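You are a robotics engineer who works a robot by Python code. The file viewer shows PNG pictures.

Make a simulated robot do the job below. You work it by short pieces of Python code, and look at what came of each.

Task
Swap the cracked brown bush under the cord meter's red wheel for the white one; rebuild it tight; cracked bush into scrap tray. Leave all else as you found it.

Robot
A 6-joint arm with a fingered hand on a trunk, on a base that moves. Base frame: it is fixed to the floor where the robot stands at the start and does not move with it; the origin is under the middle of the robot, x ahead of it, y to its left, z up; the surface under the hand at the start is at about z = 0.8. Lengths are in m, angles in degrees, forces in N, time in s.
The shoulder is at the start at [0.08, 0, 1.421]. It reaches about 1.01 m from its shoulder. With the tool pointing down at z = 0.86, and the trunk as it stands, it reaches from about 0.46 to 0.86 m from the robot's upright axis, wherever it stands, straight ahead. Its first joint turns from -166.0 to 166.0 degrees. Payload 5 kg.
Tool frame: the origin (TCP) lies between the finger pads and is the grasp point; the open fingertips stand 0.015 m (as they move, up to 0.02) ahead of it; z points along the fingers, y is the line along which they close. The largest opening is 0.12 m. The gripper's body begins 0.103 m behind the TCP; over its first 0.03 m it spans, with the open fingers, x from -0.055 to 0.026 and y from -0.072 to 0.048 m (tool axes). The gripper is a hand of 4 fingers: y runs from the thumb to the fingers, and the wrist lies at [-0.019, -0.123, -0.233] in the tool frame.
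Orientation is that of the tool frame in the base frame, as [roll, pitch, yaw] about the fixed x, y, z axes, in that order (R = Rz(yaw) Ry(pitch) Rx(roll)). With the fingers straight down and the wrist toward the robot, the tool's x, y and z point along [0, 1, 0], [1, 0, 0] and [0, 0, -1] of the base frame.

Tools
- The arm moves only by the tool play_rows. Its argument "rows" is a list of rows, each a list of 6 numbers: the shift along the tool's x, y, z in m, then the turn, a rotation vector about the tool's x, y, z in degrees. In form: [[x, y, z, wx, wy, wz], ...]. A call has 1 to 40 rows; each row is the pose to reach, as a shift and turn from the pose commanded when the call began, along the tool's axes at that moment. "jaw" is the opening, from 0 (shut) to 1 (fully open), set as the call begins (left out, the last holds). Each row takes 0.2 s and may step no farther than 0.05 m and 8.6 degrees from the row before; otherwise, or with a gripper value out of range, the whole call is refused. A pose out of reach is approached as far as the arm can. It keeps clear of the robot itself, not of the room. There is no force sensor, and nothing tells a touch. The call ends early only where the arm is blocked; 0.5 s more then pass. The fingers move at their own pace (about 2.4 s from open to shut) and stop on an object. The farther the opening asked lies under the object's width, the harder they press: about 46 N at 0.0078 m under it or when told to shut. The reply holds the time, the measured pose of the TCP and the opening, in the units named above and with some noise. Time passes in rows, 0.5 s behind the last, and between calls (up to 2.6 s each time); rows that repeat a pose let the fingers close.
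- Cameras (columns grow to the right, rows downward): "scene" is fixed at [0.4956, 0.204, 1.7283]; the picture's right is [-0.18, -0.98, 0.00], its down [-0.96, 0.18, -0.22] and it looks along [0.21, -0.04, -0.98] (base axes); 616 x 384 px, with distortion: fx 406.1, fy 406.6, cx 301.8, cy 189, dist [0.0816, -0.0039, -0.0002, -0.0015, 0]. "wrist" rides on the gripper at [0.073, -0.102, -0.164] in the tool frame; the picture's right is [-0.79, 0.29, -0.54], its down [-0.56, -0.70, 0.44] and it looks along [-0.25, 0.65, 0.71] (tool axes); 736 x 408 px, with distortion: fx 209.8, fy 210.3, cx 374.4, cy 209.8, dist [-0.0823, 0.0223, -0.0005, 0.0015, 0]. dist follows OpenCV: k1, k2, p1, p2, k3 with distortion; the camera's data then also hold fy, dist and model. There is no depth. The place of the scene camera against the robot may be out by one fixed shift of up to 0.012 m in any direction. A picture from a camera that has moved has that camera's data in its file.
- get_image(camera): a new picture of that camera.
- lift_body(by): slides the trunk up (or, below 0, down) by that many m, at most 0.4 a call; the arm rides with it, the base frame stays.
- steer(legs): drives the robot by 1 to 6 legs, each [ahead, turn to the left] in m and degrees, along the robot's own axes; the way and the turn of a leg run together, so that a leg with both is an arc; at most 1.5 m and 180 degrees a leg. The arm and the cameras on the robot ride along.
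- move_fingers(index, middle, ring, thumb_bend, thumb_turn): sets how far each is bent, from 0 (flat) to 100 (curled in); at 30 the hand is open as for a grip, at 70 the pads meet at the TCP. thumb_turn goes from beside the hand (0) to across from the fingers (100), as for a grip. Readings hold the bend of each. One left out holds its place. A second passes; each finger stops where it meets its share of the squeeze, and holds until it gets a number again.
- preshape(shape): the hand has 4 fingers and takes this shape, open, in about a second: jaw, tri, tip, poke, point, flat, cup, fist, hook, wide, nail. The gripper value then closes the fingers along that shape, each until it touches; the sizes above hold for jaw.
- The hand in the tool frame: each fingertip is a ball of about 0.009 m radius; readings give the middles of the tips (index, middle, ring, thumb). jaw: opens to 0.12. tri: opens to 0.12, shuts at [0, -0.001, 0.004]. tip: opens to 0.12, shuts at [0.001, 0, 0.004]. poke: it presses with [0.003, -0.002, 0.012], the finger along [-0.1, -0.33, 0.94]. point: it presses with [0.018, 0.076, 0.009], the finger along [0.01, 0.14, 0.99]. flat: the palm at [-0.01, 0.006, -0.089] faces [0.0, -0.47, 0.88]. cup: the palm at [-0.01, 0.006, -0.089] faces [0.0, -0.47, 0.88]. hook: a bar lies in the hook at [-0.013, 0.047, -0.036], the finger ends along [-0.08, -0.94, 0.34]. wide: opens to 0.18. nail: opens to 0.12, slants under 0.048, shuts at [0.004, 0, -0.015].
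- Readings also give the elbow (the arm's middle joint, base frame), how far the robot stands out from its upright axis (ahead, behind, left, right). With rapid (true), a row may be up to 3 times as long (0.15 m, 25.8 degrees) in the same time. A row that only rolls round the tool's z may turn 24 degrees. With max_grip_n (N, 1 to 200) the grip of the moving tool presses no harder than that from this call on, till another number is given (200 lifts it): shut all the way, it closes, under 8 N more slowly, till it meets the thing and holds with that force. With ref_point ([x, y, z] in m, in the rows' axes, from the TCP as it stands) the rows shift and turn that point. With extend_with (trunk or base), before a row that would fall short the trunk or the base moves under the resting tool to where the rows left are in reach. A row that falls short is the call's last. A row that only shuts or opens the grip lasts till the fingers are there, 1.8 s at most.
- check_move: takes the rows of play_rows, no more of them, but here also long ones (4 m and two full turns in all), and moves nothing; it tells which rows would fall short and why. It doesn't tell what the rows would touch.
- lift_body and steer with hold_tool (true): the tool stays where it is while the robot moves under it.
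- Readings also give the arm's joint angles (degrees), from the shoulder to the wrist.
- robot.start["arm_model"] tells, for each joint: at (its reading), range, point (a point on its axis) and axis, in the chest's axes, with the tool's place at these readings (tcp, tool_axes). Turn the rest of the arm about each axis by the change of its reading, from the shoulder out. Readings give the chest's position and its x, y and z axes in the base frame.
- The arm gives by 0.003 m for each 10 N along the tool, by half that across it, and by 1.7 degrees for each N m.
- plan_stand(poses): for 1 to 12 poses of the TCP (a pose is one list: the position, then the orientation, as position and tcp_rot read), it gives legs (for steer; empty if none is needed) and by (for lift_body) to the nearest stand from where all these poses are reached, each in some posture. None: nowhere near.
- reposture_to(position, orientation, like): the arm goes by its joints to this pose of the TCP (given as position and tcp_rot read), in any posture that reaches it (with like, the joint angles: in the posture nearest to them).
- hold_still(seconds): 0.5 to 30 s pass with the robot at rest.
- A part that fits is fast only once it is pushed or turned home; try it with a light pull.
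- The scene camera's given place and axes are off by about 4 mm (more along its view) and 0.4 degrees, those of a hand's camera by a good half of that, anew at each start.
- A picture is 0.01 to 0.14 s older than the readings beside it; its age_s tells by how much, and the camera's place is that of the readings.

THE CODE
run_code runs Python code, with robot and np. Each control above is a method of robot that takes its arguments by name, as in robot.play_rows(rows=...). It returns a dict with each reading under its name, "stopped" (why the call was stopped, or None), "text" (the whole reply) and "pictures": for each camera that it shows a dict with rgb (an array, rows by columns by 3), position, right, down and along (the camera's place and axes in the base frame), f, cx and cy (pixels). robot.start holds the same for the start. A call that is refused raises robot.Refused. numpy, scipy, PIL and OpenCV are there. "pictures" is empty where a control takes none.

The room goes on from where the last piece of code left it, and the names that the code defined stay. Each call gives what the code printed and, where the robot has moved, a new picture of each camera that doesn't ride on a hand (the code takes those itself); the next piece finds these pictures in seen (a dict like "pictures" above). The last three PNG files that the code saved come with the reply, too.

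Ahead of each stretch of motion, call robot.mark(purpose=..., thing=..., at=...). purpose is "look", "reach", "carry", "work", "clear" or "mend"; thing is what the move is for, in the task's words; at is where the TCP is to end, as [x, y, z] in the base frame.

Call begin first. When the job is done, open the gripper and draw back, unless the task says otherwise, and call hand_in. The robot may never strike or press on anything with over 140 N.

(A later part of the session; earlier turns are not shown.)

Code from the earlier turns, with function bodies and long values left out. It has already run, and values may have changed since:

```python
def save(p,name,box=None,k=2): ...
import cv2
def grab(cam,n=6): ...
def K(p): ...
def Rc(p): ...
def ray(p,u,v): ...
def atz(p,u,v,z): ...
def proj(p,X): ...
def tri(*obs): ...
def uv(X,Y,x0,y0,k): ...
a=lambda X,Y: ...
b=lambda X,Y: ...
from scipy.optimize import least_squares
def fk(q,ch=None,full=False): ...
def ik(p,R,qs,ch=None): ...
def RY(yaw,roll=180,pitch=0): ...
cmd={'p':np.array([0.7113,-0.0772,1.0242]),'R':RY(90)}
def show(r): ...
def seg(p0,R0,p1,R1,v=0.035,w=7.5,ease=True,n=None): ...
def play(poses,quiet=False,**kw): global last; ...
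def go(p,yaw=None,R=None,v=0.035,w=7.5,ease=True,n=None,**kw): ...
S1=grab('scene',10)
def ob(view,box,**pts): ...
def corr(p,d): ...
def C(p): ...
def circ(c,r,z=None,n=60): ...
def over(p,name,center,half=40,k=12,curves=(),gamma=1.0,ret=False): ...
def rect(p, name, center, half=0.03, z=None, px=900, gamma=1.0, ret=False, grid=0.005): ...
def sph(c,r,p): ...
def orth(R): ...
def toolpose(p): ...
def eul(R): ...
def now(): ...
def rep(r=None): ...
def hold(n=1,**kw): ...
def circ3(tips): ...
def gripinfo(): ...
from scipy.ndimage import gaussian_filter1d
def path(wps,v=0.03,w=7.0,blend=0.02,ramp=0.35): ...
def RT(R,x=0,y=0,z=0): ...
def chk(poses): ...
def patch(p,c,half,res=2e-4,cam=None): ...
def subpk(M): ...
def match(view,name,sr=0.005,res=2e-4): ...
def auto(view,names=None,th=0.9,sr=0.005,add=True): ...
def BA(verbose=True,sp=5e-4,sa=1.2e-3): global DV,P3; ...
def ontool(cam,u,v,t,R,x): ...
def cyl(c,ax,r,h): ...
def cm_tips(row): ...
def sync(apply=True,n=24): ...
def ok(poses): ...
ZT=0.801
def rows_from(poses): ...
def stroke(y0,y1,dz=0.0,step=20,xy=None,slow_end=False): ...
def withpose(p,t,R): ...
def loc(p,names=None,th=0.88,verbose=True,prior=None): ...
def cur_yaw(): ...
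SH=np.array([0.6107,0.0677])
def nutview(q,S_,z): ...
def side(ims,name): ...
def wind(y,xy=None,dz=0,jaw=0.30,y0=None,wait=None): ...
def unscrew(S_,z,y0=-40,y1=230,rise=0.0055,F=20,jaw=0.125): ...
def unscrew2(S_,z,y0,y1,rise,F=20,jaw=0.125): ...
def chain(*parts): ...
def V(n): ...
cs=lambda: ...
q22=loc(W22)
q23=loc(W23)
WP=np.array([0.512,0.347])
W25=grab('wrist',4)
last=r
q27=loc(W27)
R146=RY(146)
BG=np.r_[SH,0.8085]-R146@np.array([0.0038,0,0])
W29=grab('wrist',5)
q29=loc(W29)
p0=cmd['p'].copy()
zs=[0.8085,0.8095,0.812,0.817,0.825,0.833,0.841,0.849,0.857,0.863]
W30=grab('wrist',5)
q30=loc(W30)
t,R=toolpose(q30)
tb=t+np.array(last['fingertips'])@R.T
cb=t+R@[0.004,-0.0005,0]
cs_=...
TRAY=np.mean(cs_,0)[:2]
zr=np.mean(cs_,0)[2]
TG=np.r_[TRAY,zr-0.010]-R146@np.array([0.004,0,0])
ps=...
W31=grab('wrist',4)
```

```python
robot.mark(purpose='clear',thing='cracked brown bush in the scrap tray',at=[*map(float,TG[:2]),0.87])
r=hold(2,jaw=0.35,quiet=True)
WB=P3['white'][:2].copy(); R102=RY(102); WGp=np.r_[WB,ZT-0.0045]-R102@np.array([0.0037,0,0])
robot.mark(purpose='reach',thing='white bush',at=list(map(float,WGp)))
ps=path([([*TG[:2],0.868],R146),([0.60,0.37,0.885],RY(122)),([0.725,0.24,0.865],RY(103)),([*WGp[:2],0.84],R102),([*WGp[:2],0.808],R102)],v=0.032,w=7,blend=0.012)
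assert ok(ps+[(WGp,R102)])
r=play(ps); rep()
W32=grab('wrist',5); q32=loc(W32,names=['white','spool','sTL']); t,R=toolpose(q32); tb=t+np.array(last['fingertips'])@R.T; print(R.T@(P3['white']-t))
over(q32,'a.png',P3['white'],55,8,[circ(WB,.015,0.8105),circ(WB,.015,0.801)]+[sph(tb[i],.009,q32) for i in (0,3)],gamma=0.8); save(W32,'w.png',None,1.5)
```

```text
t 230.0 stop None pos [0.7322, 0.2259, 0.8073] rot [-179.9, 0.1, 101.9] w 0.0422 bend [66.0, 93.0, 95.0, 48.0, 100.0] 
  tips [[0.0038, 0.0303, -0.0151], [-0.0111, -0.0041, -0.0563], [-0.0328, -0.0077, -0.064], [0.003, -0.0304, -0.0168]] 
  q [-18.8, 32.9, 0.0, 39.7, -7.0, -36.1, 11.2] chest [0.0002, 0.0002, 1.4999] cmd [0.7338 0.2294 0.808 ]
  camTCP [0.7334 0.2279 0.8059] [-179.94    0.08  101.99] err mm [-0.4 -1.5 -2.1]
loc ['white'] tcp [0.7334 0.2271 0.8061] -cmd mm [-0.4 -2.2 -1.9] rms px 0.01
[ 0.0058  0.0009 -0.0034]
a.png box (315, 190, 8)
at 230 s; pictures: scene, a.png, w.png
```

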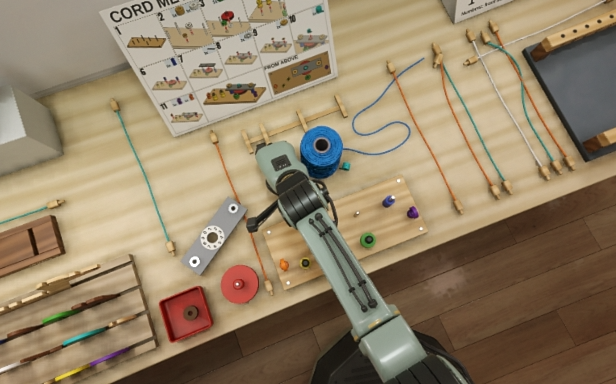

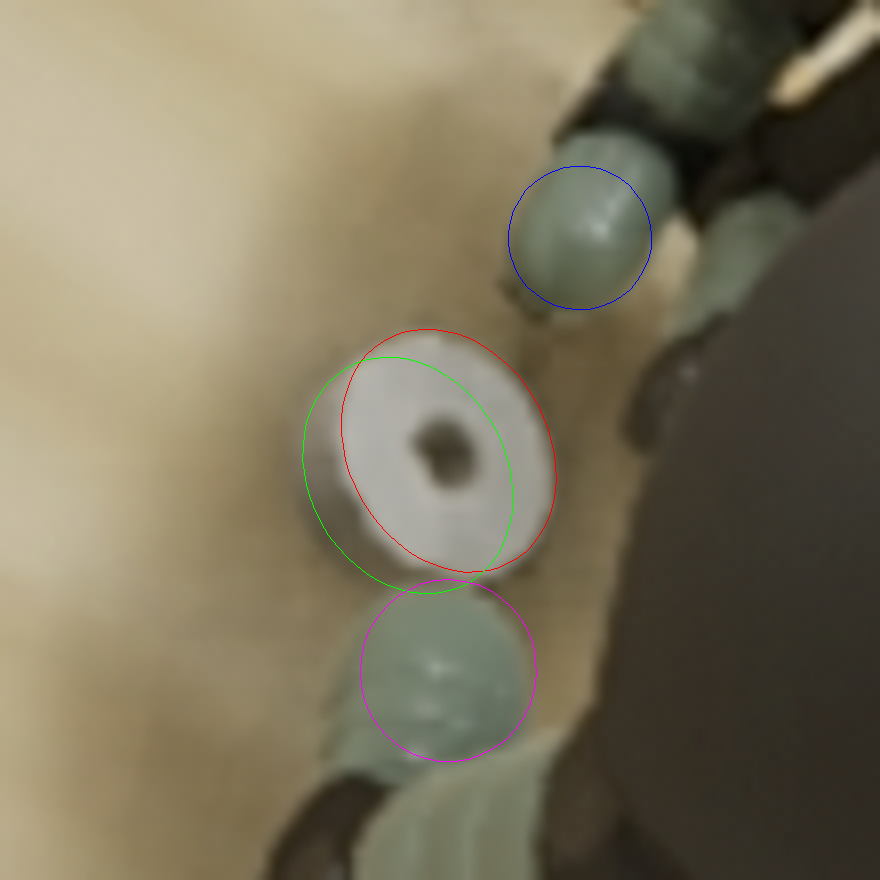

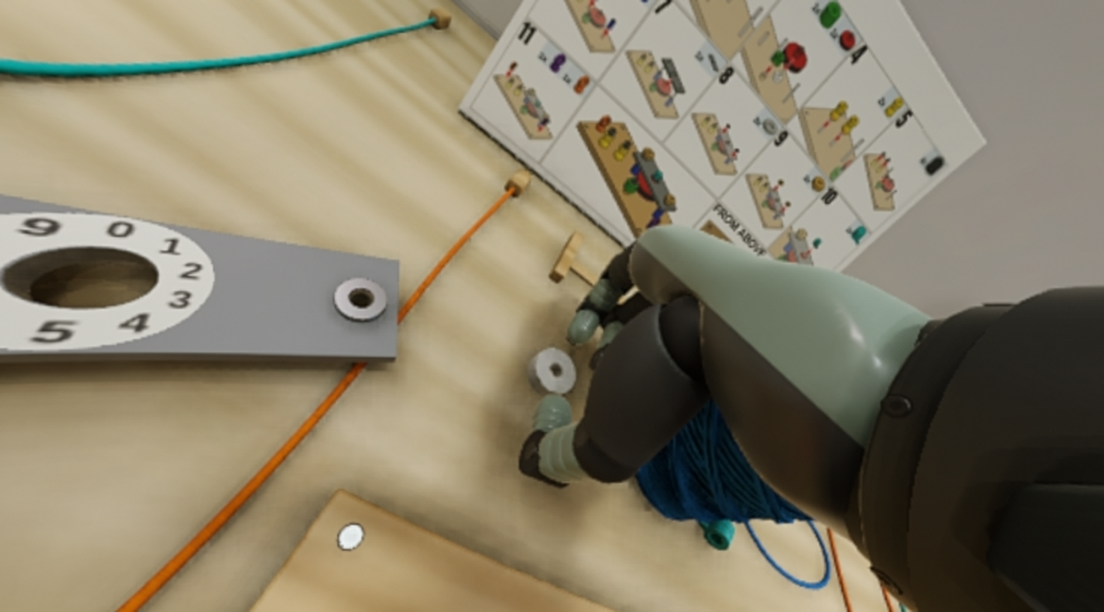

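```python
p1=cmd['p']+R102@np.array([0.0022,0.001,0])
r=play([(np.r_[p1[:2],z],R102) for z in (0.804,0.7995,0.7965)]); rep()
r=hold(1,jaw=0.0,max_grip_n=5); rep()
W33=grab('wrist',3)
robot.mark(purpose='carry',thing='white bush onto the wheel pin',at=[*map(float,BG[:2]),0.81])
r=play([(np.r_[p1[:2],z],R102) for z in (0.7985,0.7995,0.802,0.807,0.815,0.823)]); rep()
W34=grab('wrist',5); t,R=toolpose(W34); tb=t+np.array(last['fingertips'])@R.T; cb=t+R@[0.004,-0.0005,0]
side([over(W33,'',np.r_[WB,0.805],45,9,[],ret=True),over(W34,'',cb+[0,0,0.005],45,9,[circ(cb,.015,cb[2]+0.014),circ(cb,.015,cb[2]+0.004)]+[sph(tb[i],.009,W34) for i in (0,3)],gamma=0.8,ret=True)],'a.png')
```

```text
t 231.0 stop None pos [0.7358, 0.2305, 0.7966] rot [179.8, 0.0, 101.8] w 0.0422 bend [66.0, 93.0, 95.0, 48.0, 100.0] 
  tips [[0.0038, 0.0303, -0.0151], [-0.0111, -0.0041, -0.0563], [-0.0328, -0.0077, -0.064], [0.003, -0.0304, -0.0168]] 
  q [-19.1, 35.3, 0.0, 33.4, -8.2, -32.1, 12.7] chest [-0.0001, 0.0002, 1.5] cmd [0.7344 0.2318 0.7965]
  camTCP [0.7363 0.2316 0.7964] [179.85   0.23 101.88] err mm [ 1.9 -0.2 -0.1]
t 232.3 stop None pos [0.7355, 0.2304, 0.7964] rot [179.9, 0.1, 101.8] w 0.026 bend [72.0, 95.0, 97.0, 48.0, 100.0] 
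  tips [[0.0041, 0.0204, -0.0151], [-0.0107, -0.0038, -0.0585], [-0.0326, -0.0078, -0.0694], [0.0039, -0.0253, -0.0169]] 
  q [-19.1, 35.3, 0.0, 33.5, -8.2, -32.1, 12.7] chest [0.0, 0.0002, 1.4999] cmd [0.7344 0.2318 0.7965]
  camTCP [0.736  0.2314 0.7961] [179.89   0.26 101.89] err mm [ 1.7 -0.3 -0.4]
t 233.9 stop None pos [0.7347, 0.2316, 0.8232] rot [179.8, 0.1, 101.8] w 0.0231 bend [72.0, 99.0, 100.0, 48.0, 100.0] 
  tips [[0.0042, 0.0199, -0.0144], [-0.0102, -0.0028, -0.0674], [-0.0337, -0.0061, -0.0758], [0.0029, -0.023, -0.0163]] 
  q [-19.1, 32.1, 0.0, 44.1, -6.9, -39.5, 11.1] chest [-0.0002, 0.0003, 1.4999] cmd [0.7344 0.2318 0.823 ]
  camTCP [0.7355 0.2322 0.8224] [-179.93    0.08  101.94] err mm [ 1.2  0.4 -0.6]
 box (330, 203, 9)
 box (327, 202, 9)
at 234 s; pictures: scene, a.png
```

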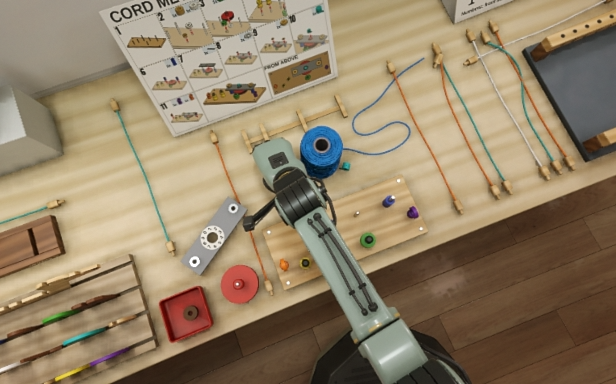

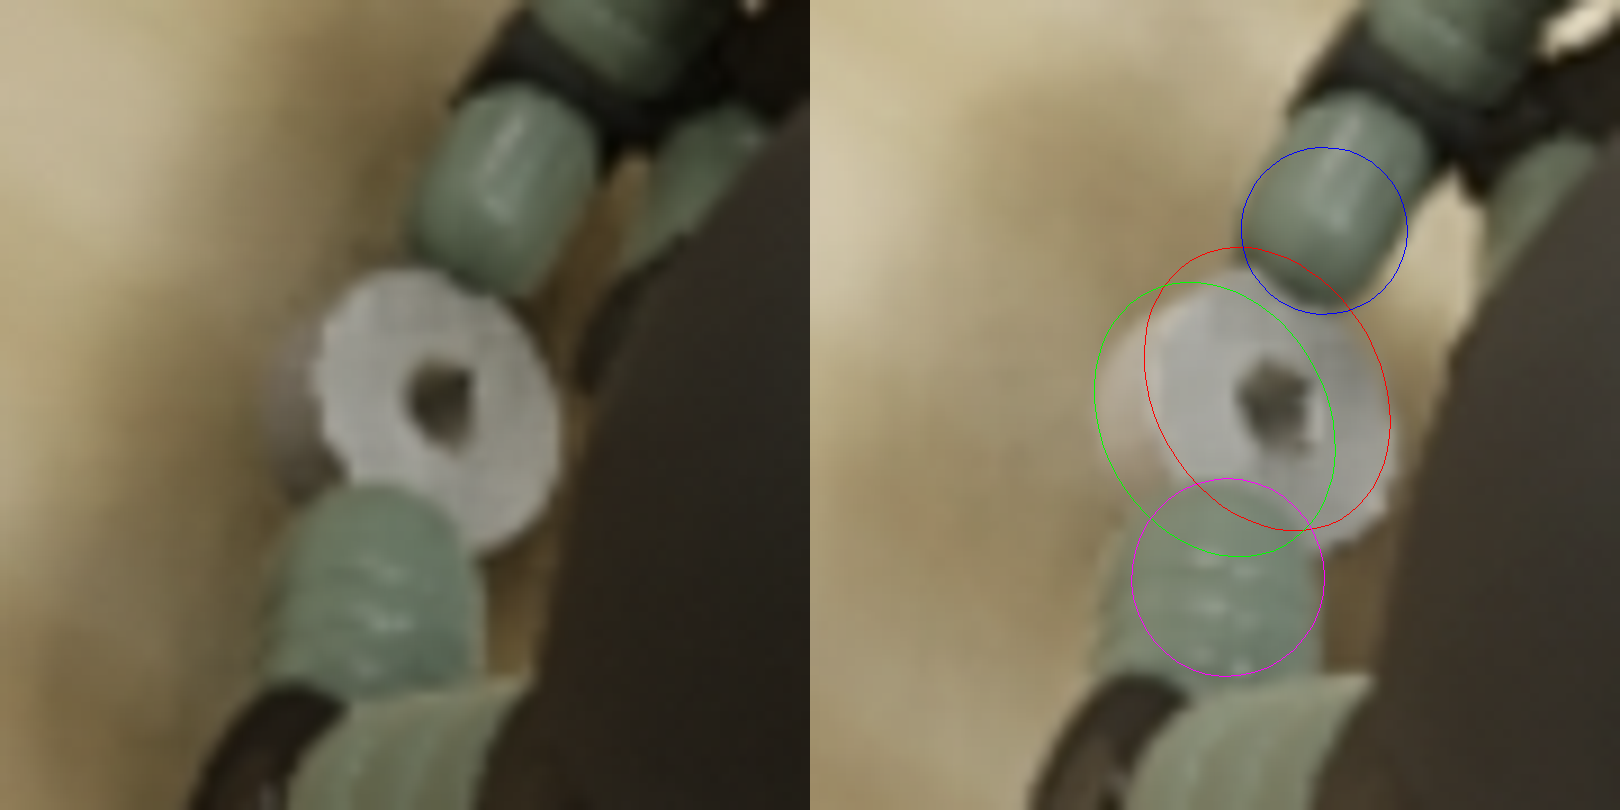

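```python
cb_t=np.array([0.0032,-0.002,0]); HB=np.r_[SH,0.858]-R146@cb_t-[0.0008,0,0]
ps=path([([0.715,0.235,0.86],RY(104)),([0.645,0.195,0.895],RY(122)),([0.616,0.085,0.897],RY(143)),([*HB[:2],0.88],R146),(HB,R146)],v=0.028,w=7,blend=0.012); assert ok(ps)
r=play(ps); rep()
W35=grab('wrist',8); q35=loc(W35,names=['sTL','sBL','y1','y2','gcap','sTR','spool'],th=0.85); t,R=toolpose(q35); cb=t+R@cb_t; print('bush',cb)
over(q35,'a.png',cb,42,12,[circ(cb,.015,cb[2]+0.0145),circ(cb,.015,cb[2]+0.0045),circ(cb,.0047,cb[2]+0.0145),circ(SH,.004,0.8135),circ(SH,.004,0.855)],gamma=0.9); save(W35,'w.png',None,2)
```

```text
t 237.0 stop None pos [0.6141, 0.067, 0.8576] rot [-180.0, 0.0, 145.8] w 0.0232 bend [72.0, 99.0, 100.0, 48.0, 100.0] 
  tips [[0.0041, 0.0201, -0.0152], [-0.0102, -0.0028, -0.0674], [-0.0337, -0.0061, -0.0758], [0.0029, -0.023, -0.0163]] 
  q [5.4, 14.9, 0.0, 77.3, 33.1, -75.1, -65.0] chest [-0.0005, -0.0001, 1.5] cmd [0.6137 0.0676 0.858 ]
  camTCP [0.6144 0.0682 0.8575] [-179.97   -0.02  145.75] err mm [ 0.7  0.6 -0.5]
loc ['sTL', 'y1', 'gcap'] tcp [0.6149 0.0686 0.8567] -cmd mm [ 1.2  1.  -1.3] rms px 0.1
bush [0.6111 0.0687 0.8567]
a.png box (327, 208, 12)
at 237 s; pictures: scene, a.png, w.png
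```

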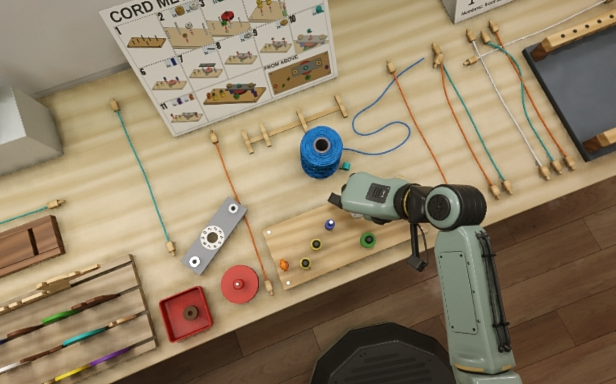

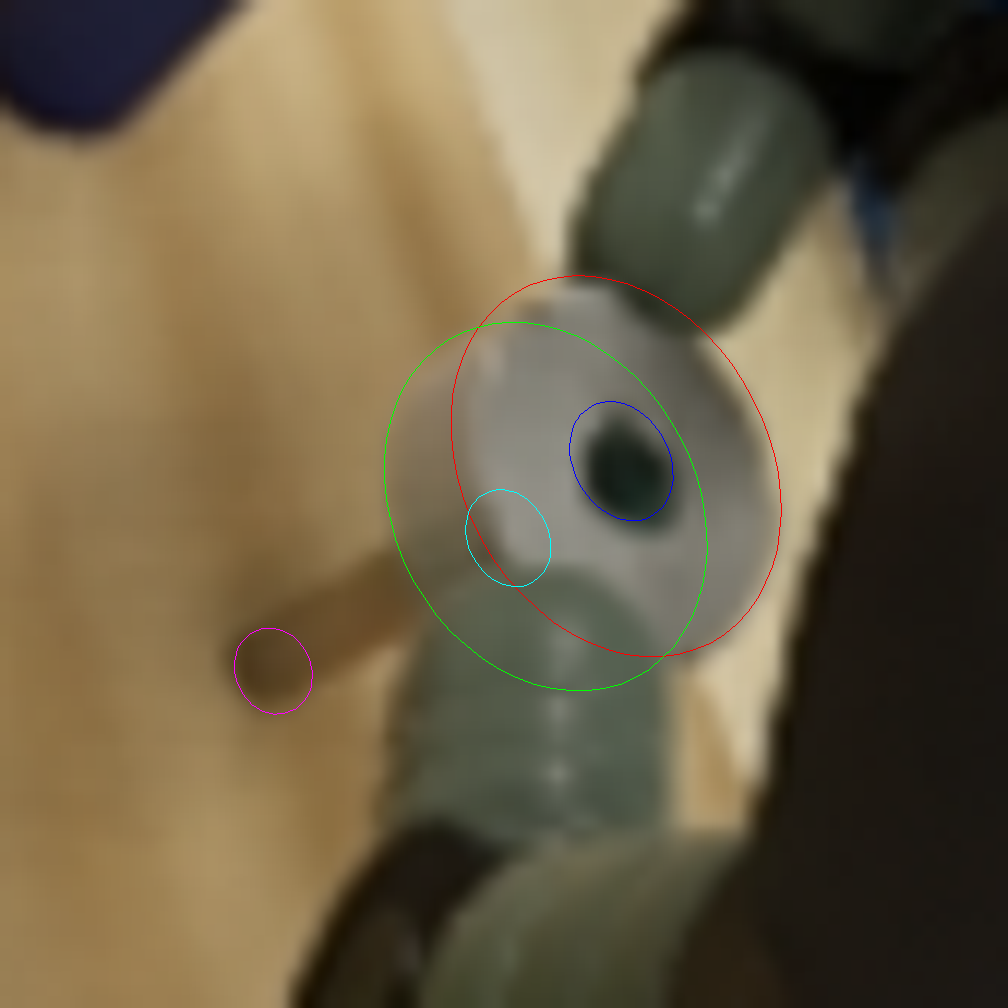

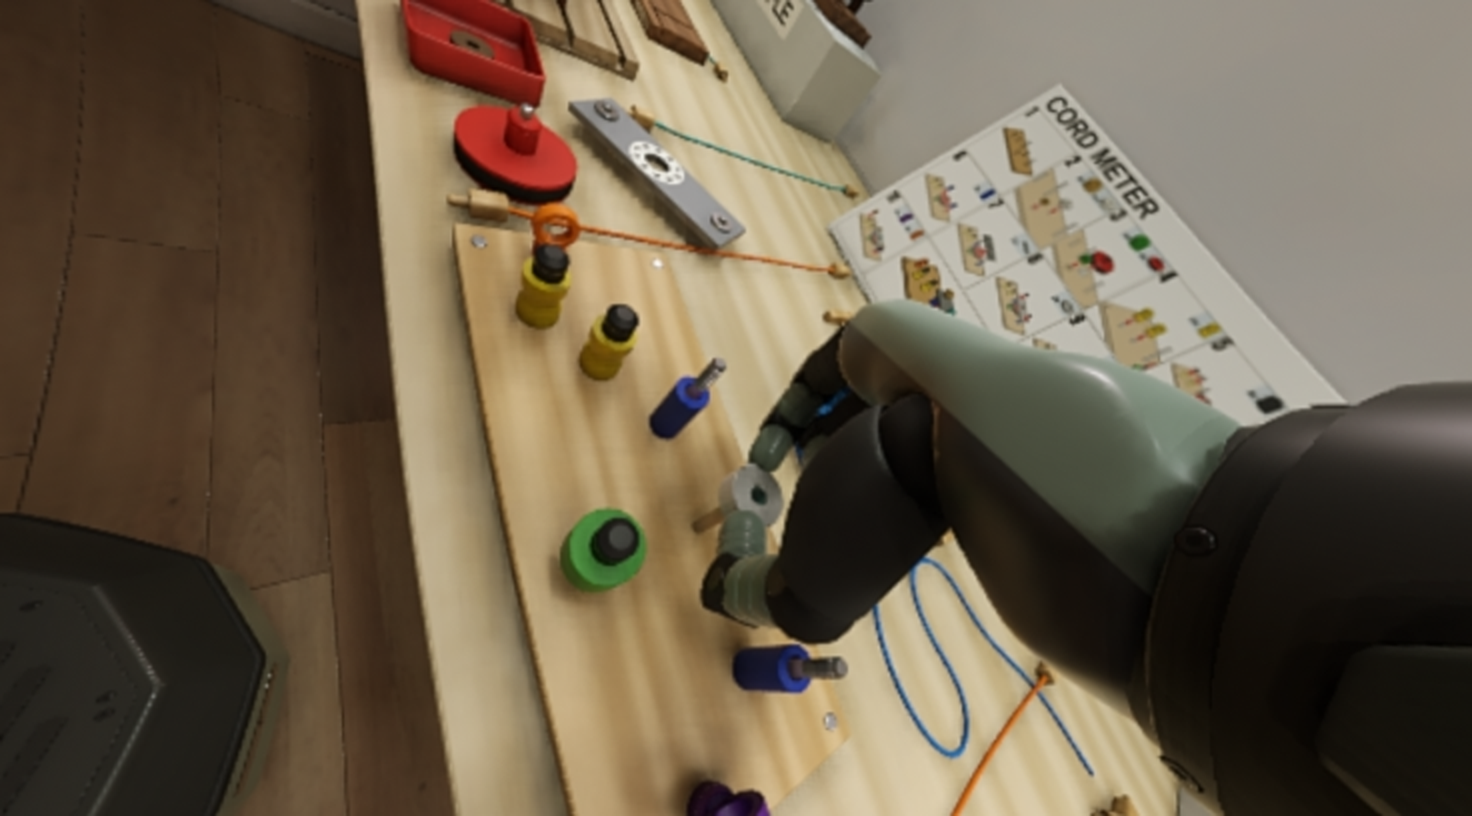

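```python
cam=C(q35); B=(327,208,12)
top=atz(cam,*uv(629,472,*B),cb[2]+0.0145); u0=proj(cam,cb+[0,0,0.0045])[0]; bot=atz(cam,u0[0]-0.8,u0[1]+0.7,cb[2]+0.0045); pin=atz(cam,*uv(270,663,*B),0.8135)
print(top,bot,pin,SH)
side([rect(q35,'',np.r_[SH,0.8135],0.012,px=500,grid=0.002,ret=True,gamma=0.8),rect(q30,'',np.r_[SH,0.8135],0.012,px=500,grid=0.002,ret=True,gamma=0.8),rect(q27,'',np.r_[SH,0.855],0.012,px=500,grid=0.002,ret=True)],'a.png')
```

```text
[0.6115 0.0678 0.8712] [0.61   0.0681 0.8612] [0.6105 0.0684 0.8135] [0.6107 0.0677]
at 237 s; pictures: a.png
```

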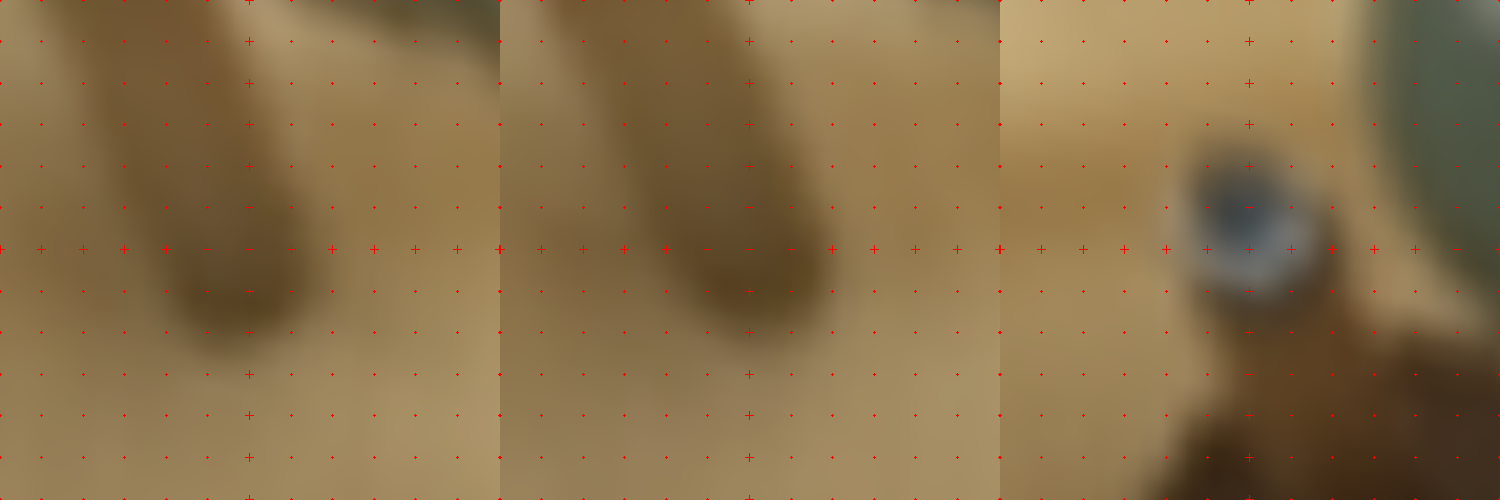

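```python
p0=cmd['p'].copy()
r=play([(p0+[dx,0,-dz],R146) for dx,dz in ((0,.003),(0,.006),(0,.009),(-.0002,.012),(-.0004,.016),(-.0005,.020))]); rep()
W36=grab('wrist',5); q36=loc(W36,names=['sTL','sBL','y1','y2','gcap','sTR','spool'],th=0.85); t,R=toolpose(q36); cb=t+R@cb_t
over(q36,'a.png',cb,42,12,[circ(cb,.015,cb[2]+0.0145),circ(cb,.015,cb[2]+0.0045),circ(SH,.004,0.8135),circ(SH,.004,0.855)],gamma=0.9)
```

```text
t 238.6 stop None pos [0.6113, 0.0678, 0.8375] rot [-179.9, -0.1, 145.8] w 0.0219 bend [73.0, 99.0, 100.0, 48.0, 100.0] 
  tips [[0.004, 0.019, -0.0148], [-0.0113, -0.0042, -0.0673], [-0.0337, -0.0061, -0.0758], [0.005, -0.0223, -0.0153]] 
  q [5.4, 14.9, 0.0, 74.0, 33.6, -72.3, -66.9] chest [-0.0006, 0.0001, 1.4997] cmd [0.6132 0.0676 0.838 ]
  camTCP [0.6103 0.0685 0.837 ] [-179.89   -0.06  145.85] err mm [-2.8  0.9 -1. ]
loc ['sTL'] tcp [0.6115 0.0683 0.8373] -cmd mm [-1.7  0.7 -0.7] rms px 0.07
a.png box (327, 208, 12)
at 239 s; pictures: scene, a.png
```

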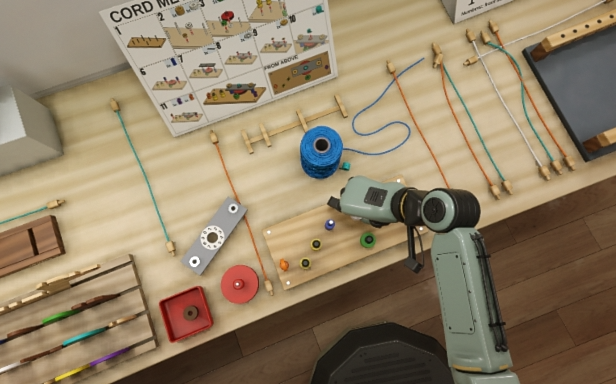

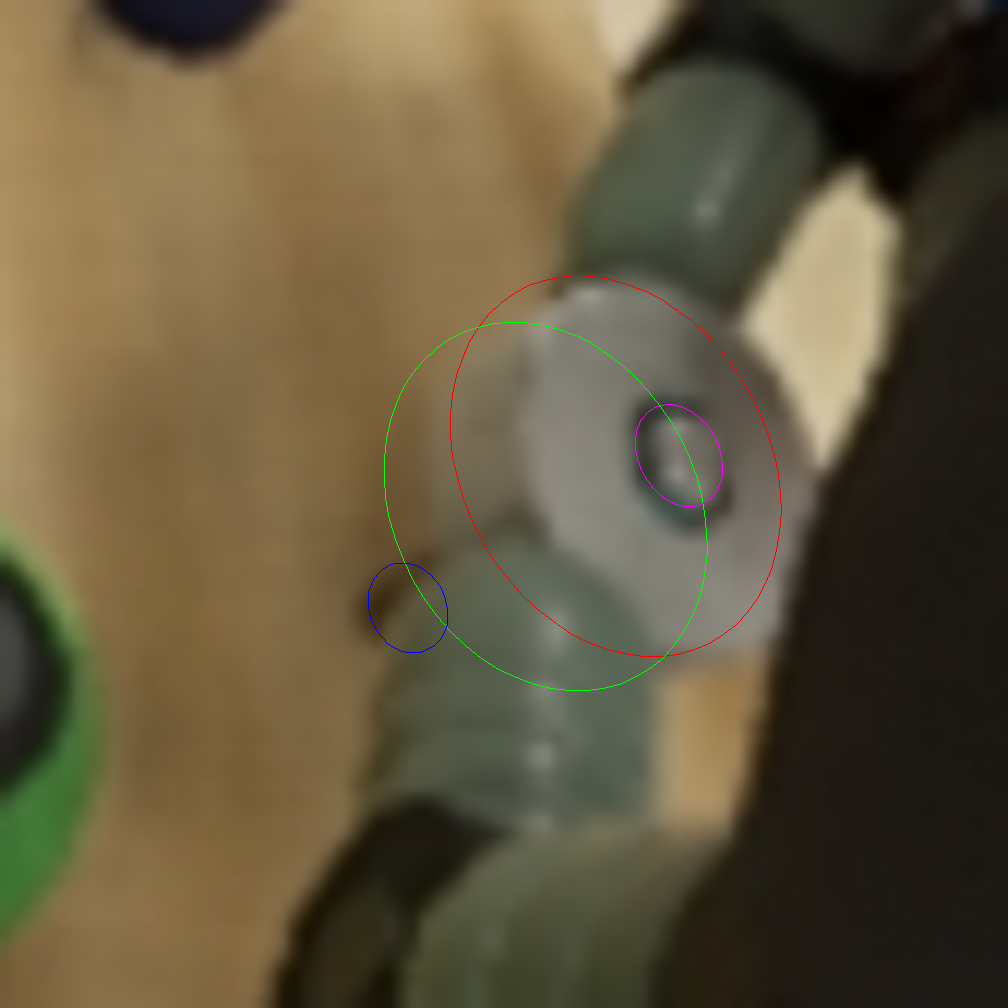

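```python
p0=cmd['p'].copy(); pe=np.array([0.6135,0.0668,0.8112])
r=play([(p0+[0.0012,-0.0005,-0.002],R146)]+[(np.r_[p0[0]+0.0012-0.0009*k/5,0.0668,z],R146) for k,z in enumerate((0.832,0.826,0.820,0.815,0.812,0.8105))]); rep()
W37=grab('wrist',5); q37=loc(W37,names=['sTL','sBL','y1','y2','gcap','sTR','spool'],th=0.85); t,R=toolpose(q37)
over(q37,'a.png',np.r_[SH,0.825],42,12,[circ(SH,.015,0.8235),circ(SH,.015,0.8135),circ(SH,.004,0.855)],gamma=0.9)
```

```text
t 240.1 stop None pos [0.6117, 0.0659, 0.812] rot [-179.9, -0.1, 145.8] w 0.0219 bend [72.0, 99.0, 100.0, 48.0, 100.0] 
  tips [[0.004, 0.019, -0.0148], [-0.0113, -0.0042, -0.0673], [-0.0337, -0.0061, -0.0758], [0.0054, -0.022, -0.0174]] 
  q [5.4, 15.7, 0.0, 68.4, 34.5, -68.5, -69.7] chest [-0.0004, 0.0002, 1.4997] cmd [0.6135 0.0668 0.8105]
  camTCP [0.6132 0.0676 0.8108] [-179.79    0.14  145.88] err mm [-0.2  0.8  0.3]
loc ['sTL'] tcp [0.6131 0.0681 0.8115] -cmd mm [-0.4  1.3  1. ] rms px 0.07
a.png box (337, 204, 12)
at 240 s; pictures: scene, a.png
```

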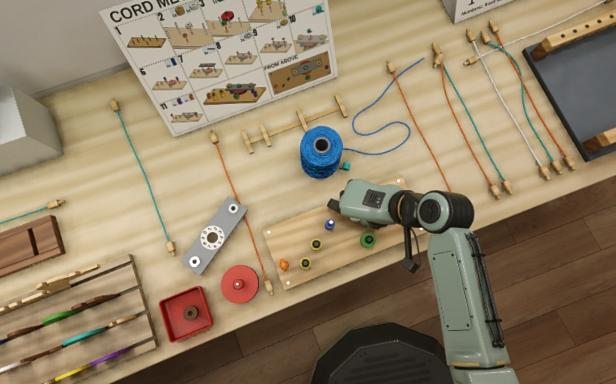

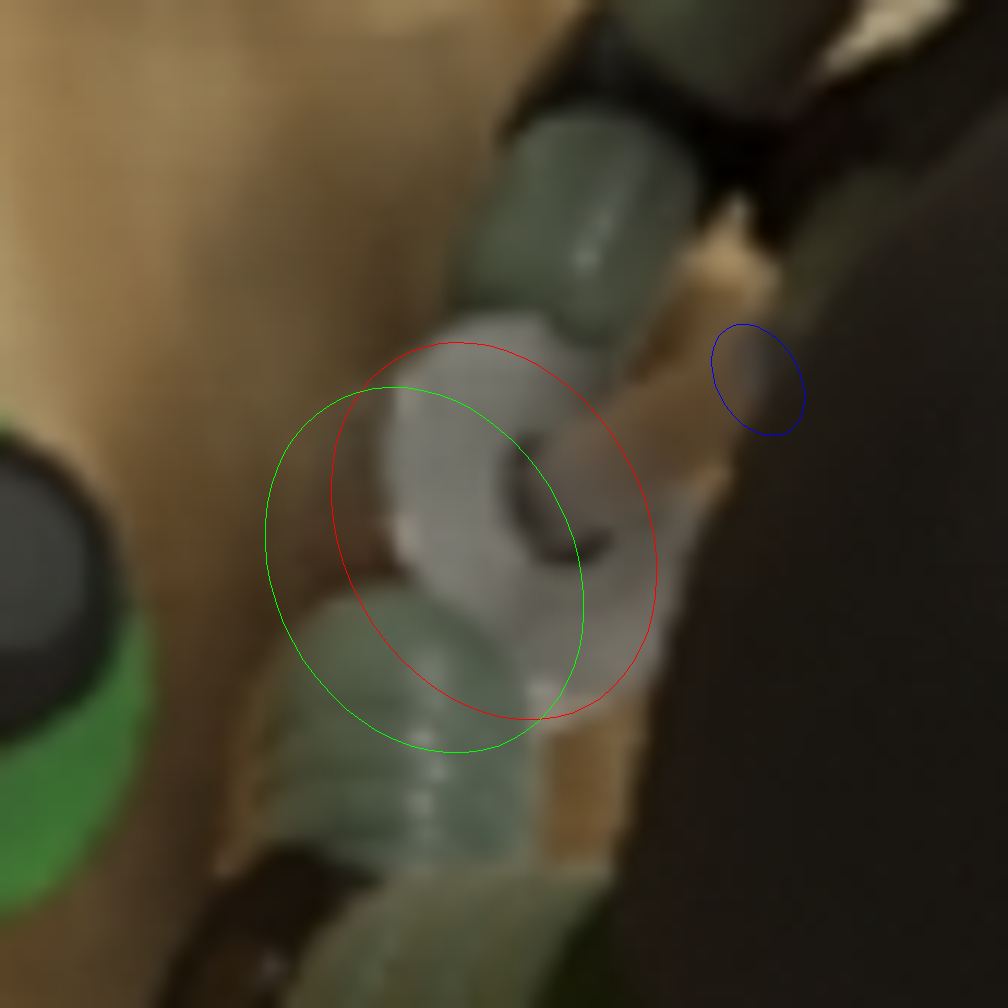

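```python
robot.mark(purpose='clear',thing='white bush on its pin',at=[0.613,0.067,0.90])
r=hold(2,jaw=0.35,quiet=True)
W38=grab('wrist',5); q38=loc(W38,names=['sTL','sBL','y1','y2','gcap','sTR','spool'],th=0.85)
over(q38,'a.png',np.r_[SH,0.825],42,12,[circ(SH,.015,0.8235),circ(SH,.015,0.8135),circ(SH,.004,0.855)],gamma=0.8)
S15=grab('scene',8); rect(S15,'b.png',np.r_[WP,0.818],0.06,px=800,grid=0.01)
```

```text
loc ['sTL'] tcp [0.6155 0.0676 0.811 ] -cmd mm [2.1 0.8 0.5] rms px 0.05
a.png box (335, 204, 12)
at 242 s; pictures: scene, a.png, b.png
```

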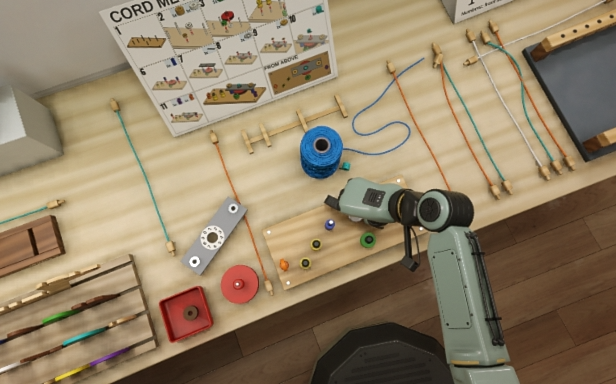

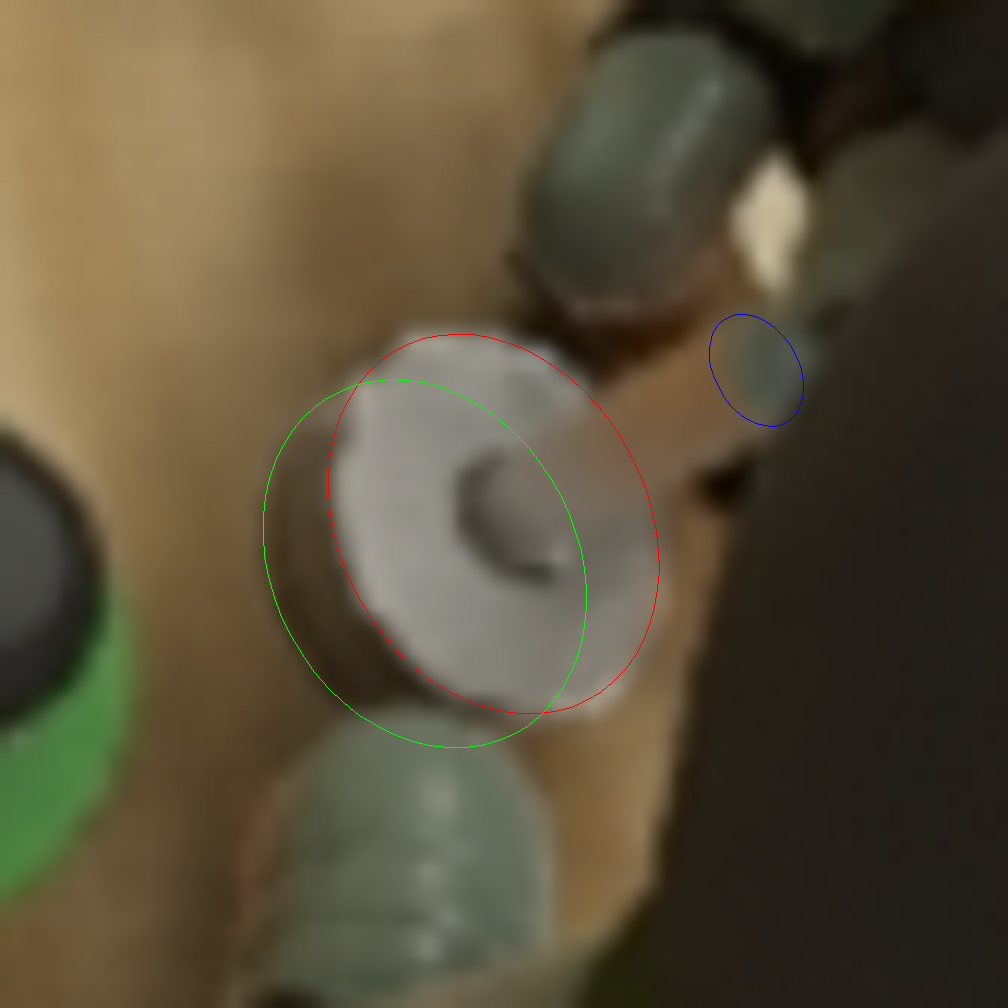

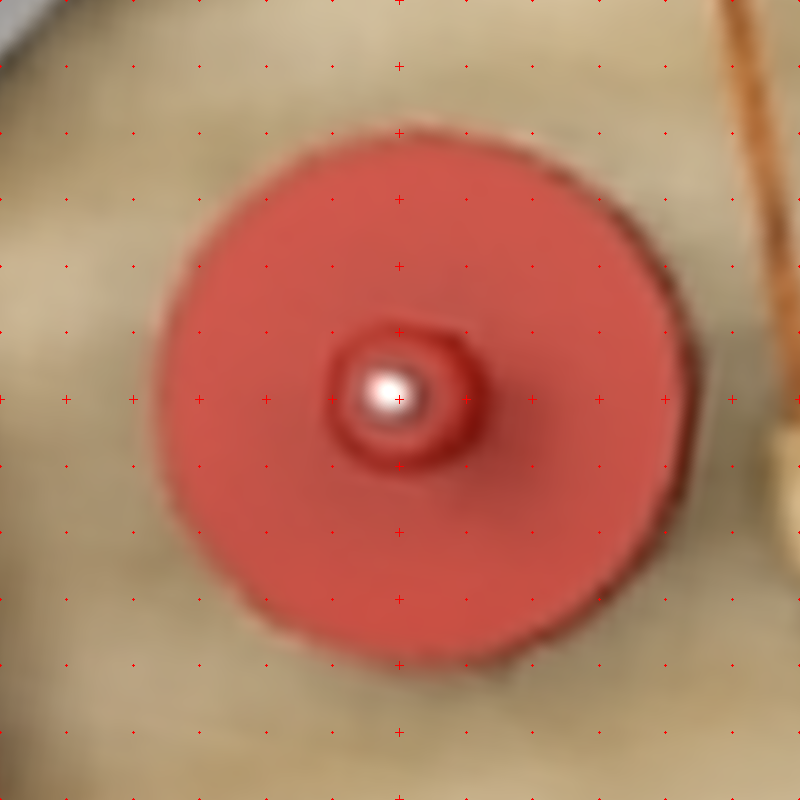

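```python
ps=path([([0.6135,0.0668,0.89],R146),([0.595,0.12,0.912],RY(140))],v=0.025,w=7,blend=0.012); assert ok(ps)
r=play(ps,quiet=True)
WP2=np.array([0.5123,0.3441])
robot.mark(purpose='reach',thing='red wheel',at=[*map(float,WP2),0.815])
r=robot.preshape(shape='tri'); last=r
ps=path([([0.54,0.28,0.905],RY(116)),([0.511,0.341,0.875],RY(105)),([0.5108,0.3435,0.85],RY(105)),([0.5108,0.3435,0.8152],RY(105))],v=0.03,w=7,blend=0.012); assert ok(ps)
r=play(ps,jaw=0.77); rep()
W39=grab('wrist',5); q39=loc(W39,names=['sTL','sBL','y1','y2','gcap'],th=0.8); t,R=toolpose(q39); tb=t+np.array(last['fingertips'])@R.T; print(R.T@(np.r_[WP2,0.8185]-t))
over(q39,'a.png',np.r_[WP2,0.82],65,7,[circ(WP2,.040,0.8185),circ(WP2,.011,0.8185),circ(WP2,.011,0.839)]+[sph(tb[i],.009,q39) for i in (0,1,3)],gamma=0.7)
```

```text
t 248.1 stop None pos [0.5089, 0.3425, 0.8158] rot [180.0, -0.3, 105.1] w 0.0914 bend [39.0, 39.0, 95.0, 40.0, 99.0] 
  tips [[0.0107, 0.0548, 0.0052], [-0.0111, 0.0555, 0.0049], [-0.0333, -0.008, -0.0647], [0.0005, -0.056, 0.0028]] 
  q [-42.5, 7.4, 0.0, 80.2, -19.5, -55.5, 34.0] chest [0.0, 0.0006, 1.4994] cmd [0.5108 0.3435 0.8152]
  camTCP [0.5102 0.3434 0.8141] [-179.94   -0.15  105.07] err mm [-0.6 -0.1 -1.1]
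loc ['sBL'] tcp [0.5104 0.3427 0.8149] -cmd mm [-0.4 -0.8 -0.3] rms px 0.05
[ 0.0009  0.0022 -0.0036]
a.png box (311, 181, 7)
at 248 s; pictures: scene, a.png
```

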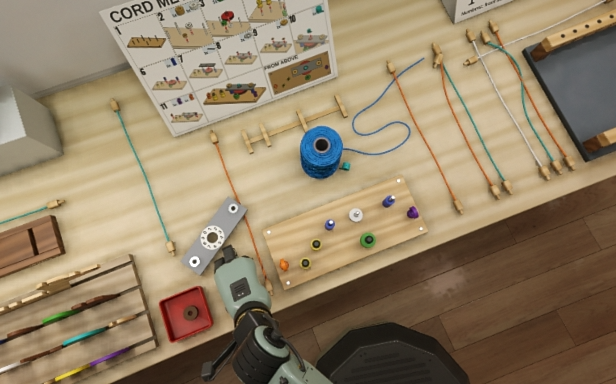

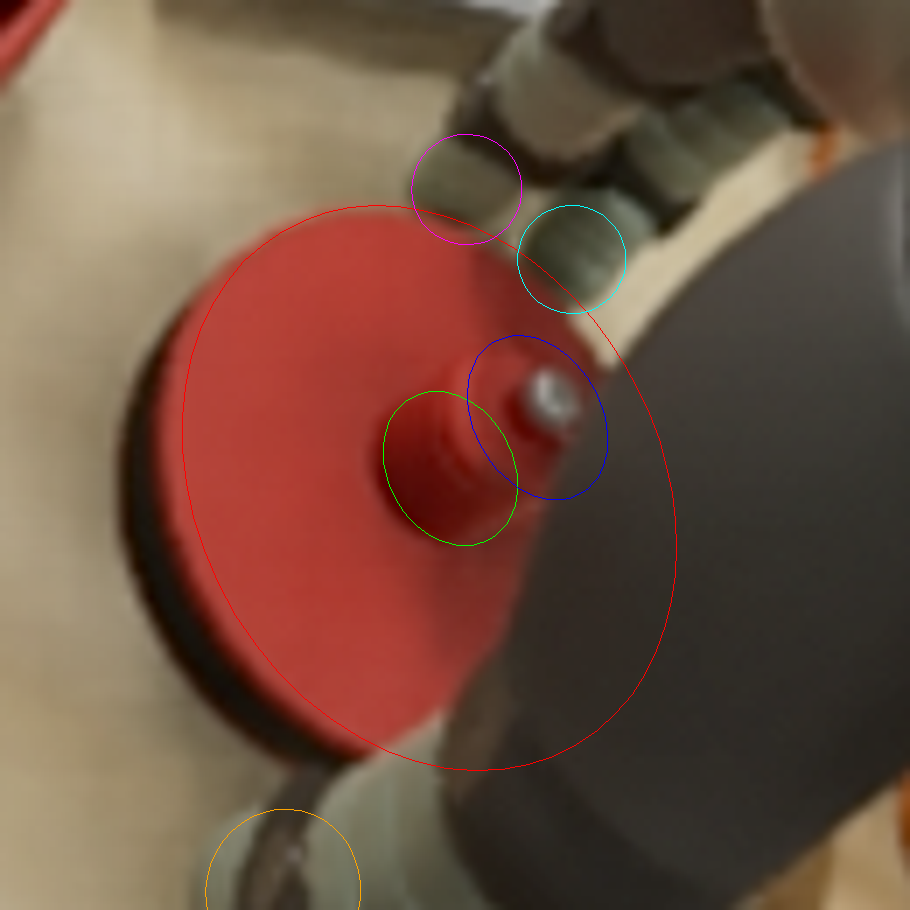

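```python
from scipy.ndimage import map_coordinates
def edgepts(p,c,r,angs,feat,sr=0.005,sign=-1):
    cam=C(p); F=cv2.GaussianBlur(feat(p['rgb'].astype(np.float32)),(0,0),0.5); out=[]
    rs=np.arange(r-sr,r+sr,5e-5)
    for a_ in np.radians(angs):
        U=proj(cam,np.c_[c[0]+rs*np.cos(a_),c[1]+rs*np.sin(a_),np.full(len(rs),c[2])])
        v=map_coordinates(F,[U[:,1],U[:,0]],order=3); g=sign*np.gradient(gaussian_filter1d(v,6)); out.append(U[np.argmax(g[5:-5])+5])
    return np.array(out)
def fitcirc(p,U,c,r,free=(0,1),zs=None):
    cam=C(p); D=np.array([ray(cam,*u) for u in U]); o=cam['position']; x0=np.r_[c,r]; free=list(free)
    def f(x):
        y=x0.copy(); y[free]=x; X=o+D*((y[2]-o[2])/D[:,2])[:,None]; return (np.linalg.norm(X[:,:2]-y[:2],axis=1)-y[3])*1e3
    s=least_squares(f,x0[free],loss='soft_l1',f_scale=0.2,x_scale=1e-3); y=x0.copy(); y[free]=s.x; return y,float(np.std(f(s.x)))
red=lambda I:I[...,0]-0.5*(I[...,1]+I[...,2])
def wheel_edge(p,c,a0,a1,skip=()):
    yaw=eul(toolpose(p)[1])[2]; angs=[yaw+a_ for a_ in np.arange(a0,a1,3) if not any(lo<a_<hi for lo,hi in skip)]
    return edgepts(p,c,0.040,angs,red)
ims=[]
for nm,p,c,a0,a1,sk in (('W22',q22,np.r_[SH,0.8425],-190,60,()),('W23',q23,np.r_[SH,0.8425],-125,62,((-118,-62),)),('W39',q39,np.r_[WP2,0.8165],-125,75,())):
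    U=wheel_edge(p,c,a0,a1,sk)
    print(nm,'xy',fitcirc(p,U,c,.04),'xyz',fitcirc(p,U,c,.04,(0,1,2)),'xyr',fitcirc(p,U,c,.04,(0,1,3)))
    y=fitcirc(p,U,c,.04,(0,1,2))[0]
    ims.append(over(p,'',c,55,5,[circ(y[:3],.04),np.array([atz(C(p),*u,c[2]) for u in U])],gamma=0.7,ret=True))
side(ims,'a.png')
```

```text
W22 xy (array([0.6101, 0.0678, 0.8425, 0.04  ]), 0.39567515071168347) xyz (array([0.6091, 0.0671, 0.8443, 0.04  ]), 0.38680915387173775) xyr (array([0.61  , 0.0675, 0.8425, 0.0403]), 0.38980681959493074)
 box (291, 210, 5)
W23 xy (array([0.6089, 0.0668, 0.8425, 0.04  ]), 0.45119075021918703) xyz (array([0.6092, 0.067 , 0.842 , 0.04  ]), 0.4327152991893325) xyr (array([0.6088, 0.0669, 0.8425, 0.0398]), 0.42953622974046235)
 box (322, 193, 5)
W39 xy (array([0.5108, 0.3457, 0.8165, 0.04  ]), 0.47167827050294) xyz (array([0.5098, 0.3456, 0.818 , 0.04  ]), 0.49006399092263897) xyr (array([0.5109, 0.3453, 0.8165, 0.0404]), 0.493362560199336)
 box (319, 192, 5)
at 248 s; pictures: a.png
```

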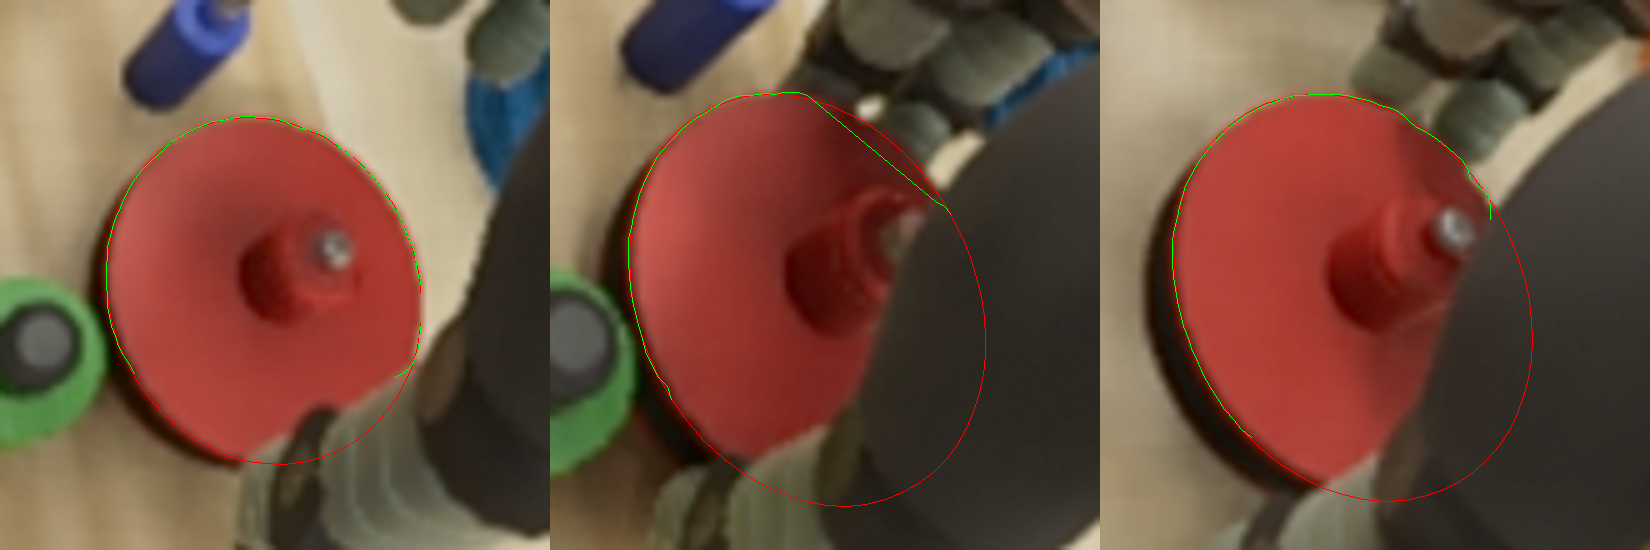

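```python
p1=cmd['p']+RY(105)@np.array([0.0018,0.0015,0])-[0,0,0.0007]
r=play([(p1,RY(105))]*3,jaw=0.575,max_grip_n=20); gripinfo()
W40=grab('wrist',5)
robot.mark(purpose='carry',thing='red wheel onto its pin',at=[*map(float,SH),0.84])
ps=path([([*p1[:2],0.86],RY(105)),([0.535,0.28,0.912],RY(116)),([0.598,0.085,0.915],RY(143)),([0.606,0.0675,0.905],R146),([0.6098,0.0675,0.8755],R146)],v=0.026,w=6,blend=0.012); assert ok(ps)
r=play(ps); gripinfo()
W41=grab('wrist',8); q41=loc(W41,names=['sTL','sBL','y1','y2','gcap','sTR','spool'],th=0.85); t,R=toolpose(q41)
c=np.r_[SH,t[2]+0.0025]; U=wheel_edge(q41,c,-125,62,((-118,-62),)); print('xy',fitcirc(q41,U,c,.04),'xyz',fitcirc(q41,U,c,.04,(0,1,2)))
side([over(q23,'',toolpose(q23)[0],60,7,[circ(SH,.04,0.8425),circ(SH,.011,0.8425)],gamma=0.7,ret=True),over(q41,'',t,60,7,[circ(c,.04),circ(c,.011),circ(SH,.015,0.8235)],gamma=0.7,ret=True)],'a.png'); save(W41,'w.png',None,2)
```

```text
t 249.2 stop None pos [0.5095, 0.3439, 0.8137] rot [180.0, -0.3, 105.1] w 0.0728 bend [46.0, 45.0, 97.0, 46.0, 99.0] 
  tips [[0.0111, 0.0459, 0.0049], [-0.0113, 0.0464, 0.0034], [-0.0331, -0.0084, -0.0675], [-0.0008, -0.0463, 0.0031]] 
  q [-42.8, 7.8, 0.0, 79.7, -19.7, -55.3, 34.4] chest [-0.0001, 0.0007, 1.4993] cmd [0.5118 0.3456 0.8145]
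  camTCP [0.5119 0.3469 0.8137] [-179.95   -0.12  105.07] err mm [ 0.2  1.3 -0.8]
  centre tool [-0.0011  0.0006  0.0038] r 0.0379 base [0.5128 0.346  0.8099]
t 253.3 stop None pos [0.6106, 0.0669, 0.8759] rot [-179.6, 0.1, 145.7] w 0.0718 bend [47.0, 46.0, 100.0, 46.0, 99.0] 
  tips [[0.0117, 0.0439, 0.0037], [-0.0124, 0.0455, 0.0042], [-0.0331, -0.0043, -0.0785], [0.0011, -0.0469, 0.0036]] 
  q [5.4, 14.3, 0.0, 81.3, 32.3, -78.0, -63.1] chest [-0.0001, 0.0007, 1.4994] cmd [0.6098 0.0675 0.8755]
  camTCP [0.611  0.0671 0.8749] [-179.45    0.2   145.82] err mm [ 1.2 -0.4 -0.6]
  centre tool [-0.0033 -0.0004  0.0038] r 0.0377 base [0.6135 0.0649 0.8711]
loc ['sTL', 'y1'] tcp [0.6113 0.0676 0.8753] -cmd mm [ 1.5  0.1 -0.2] rms px 0.09
xy (array([0.6099, 0.0653, 0.8778, 0.04  ]), 0.4431456578899353) xyz (array([0.6104, 0.0658, 0.8767, 0.04  ]), 0.3884024895442835)
 box (313, 190, 7)
 box (313, 190, 7)
at 253 s; pictures: scene, a.png, w.png
```

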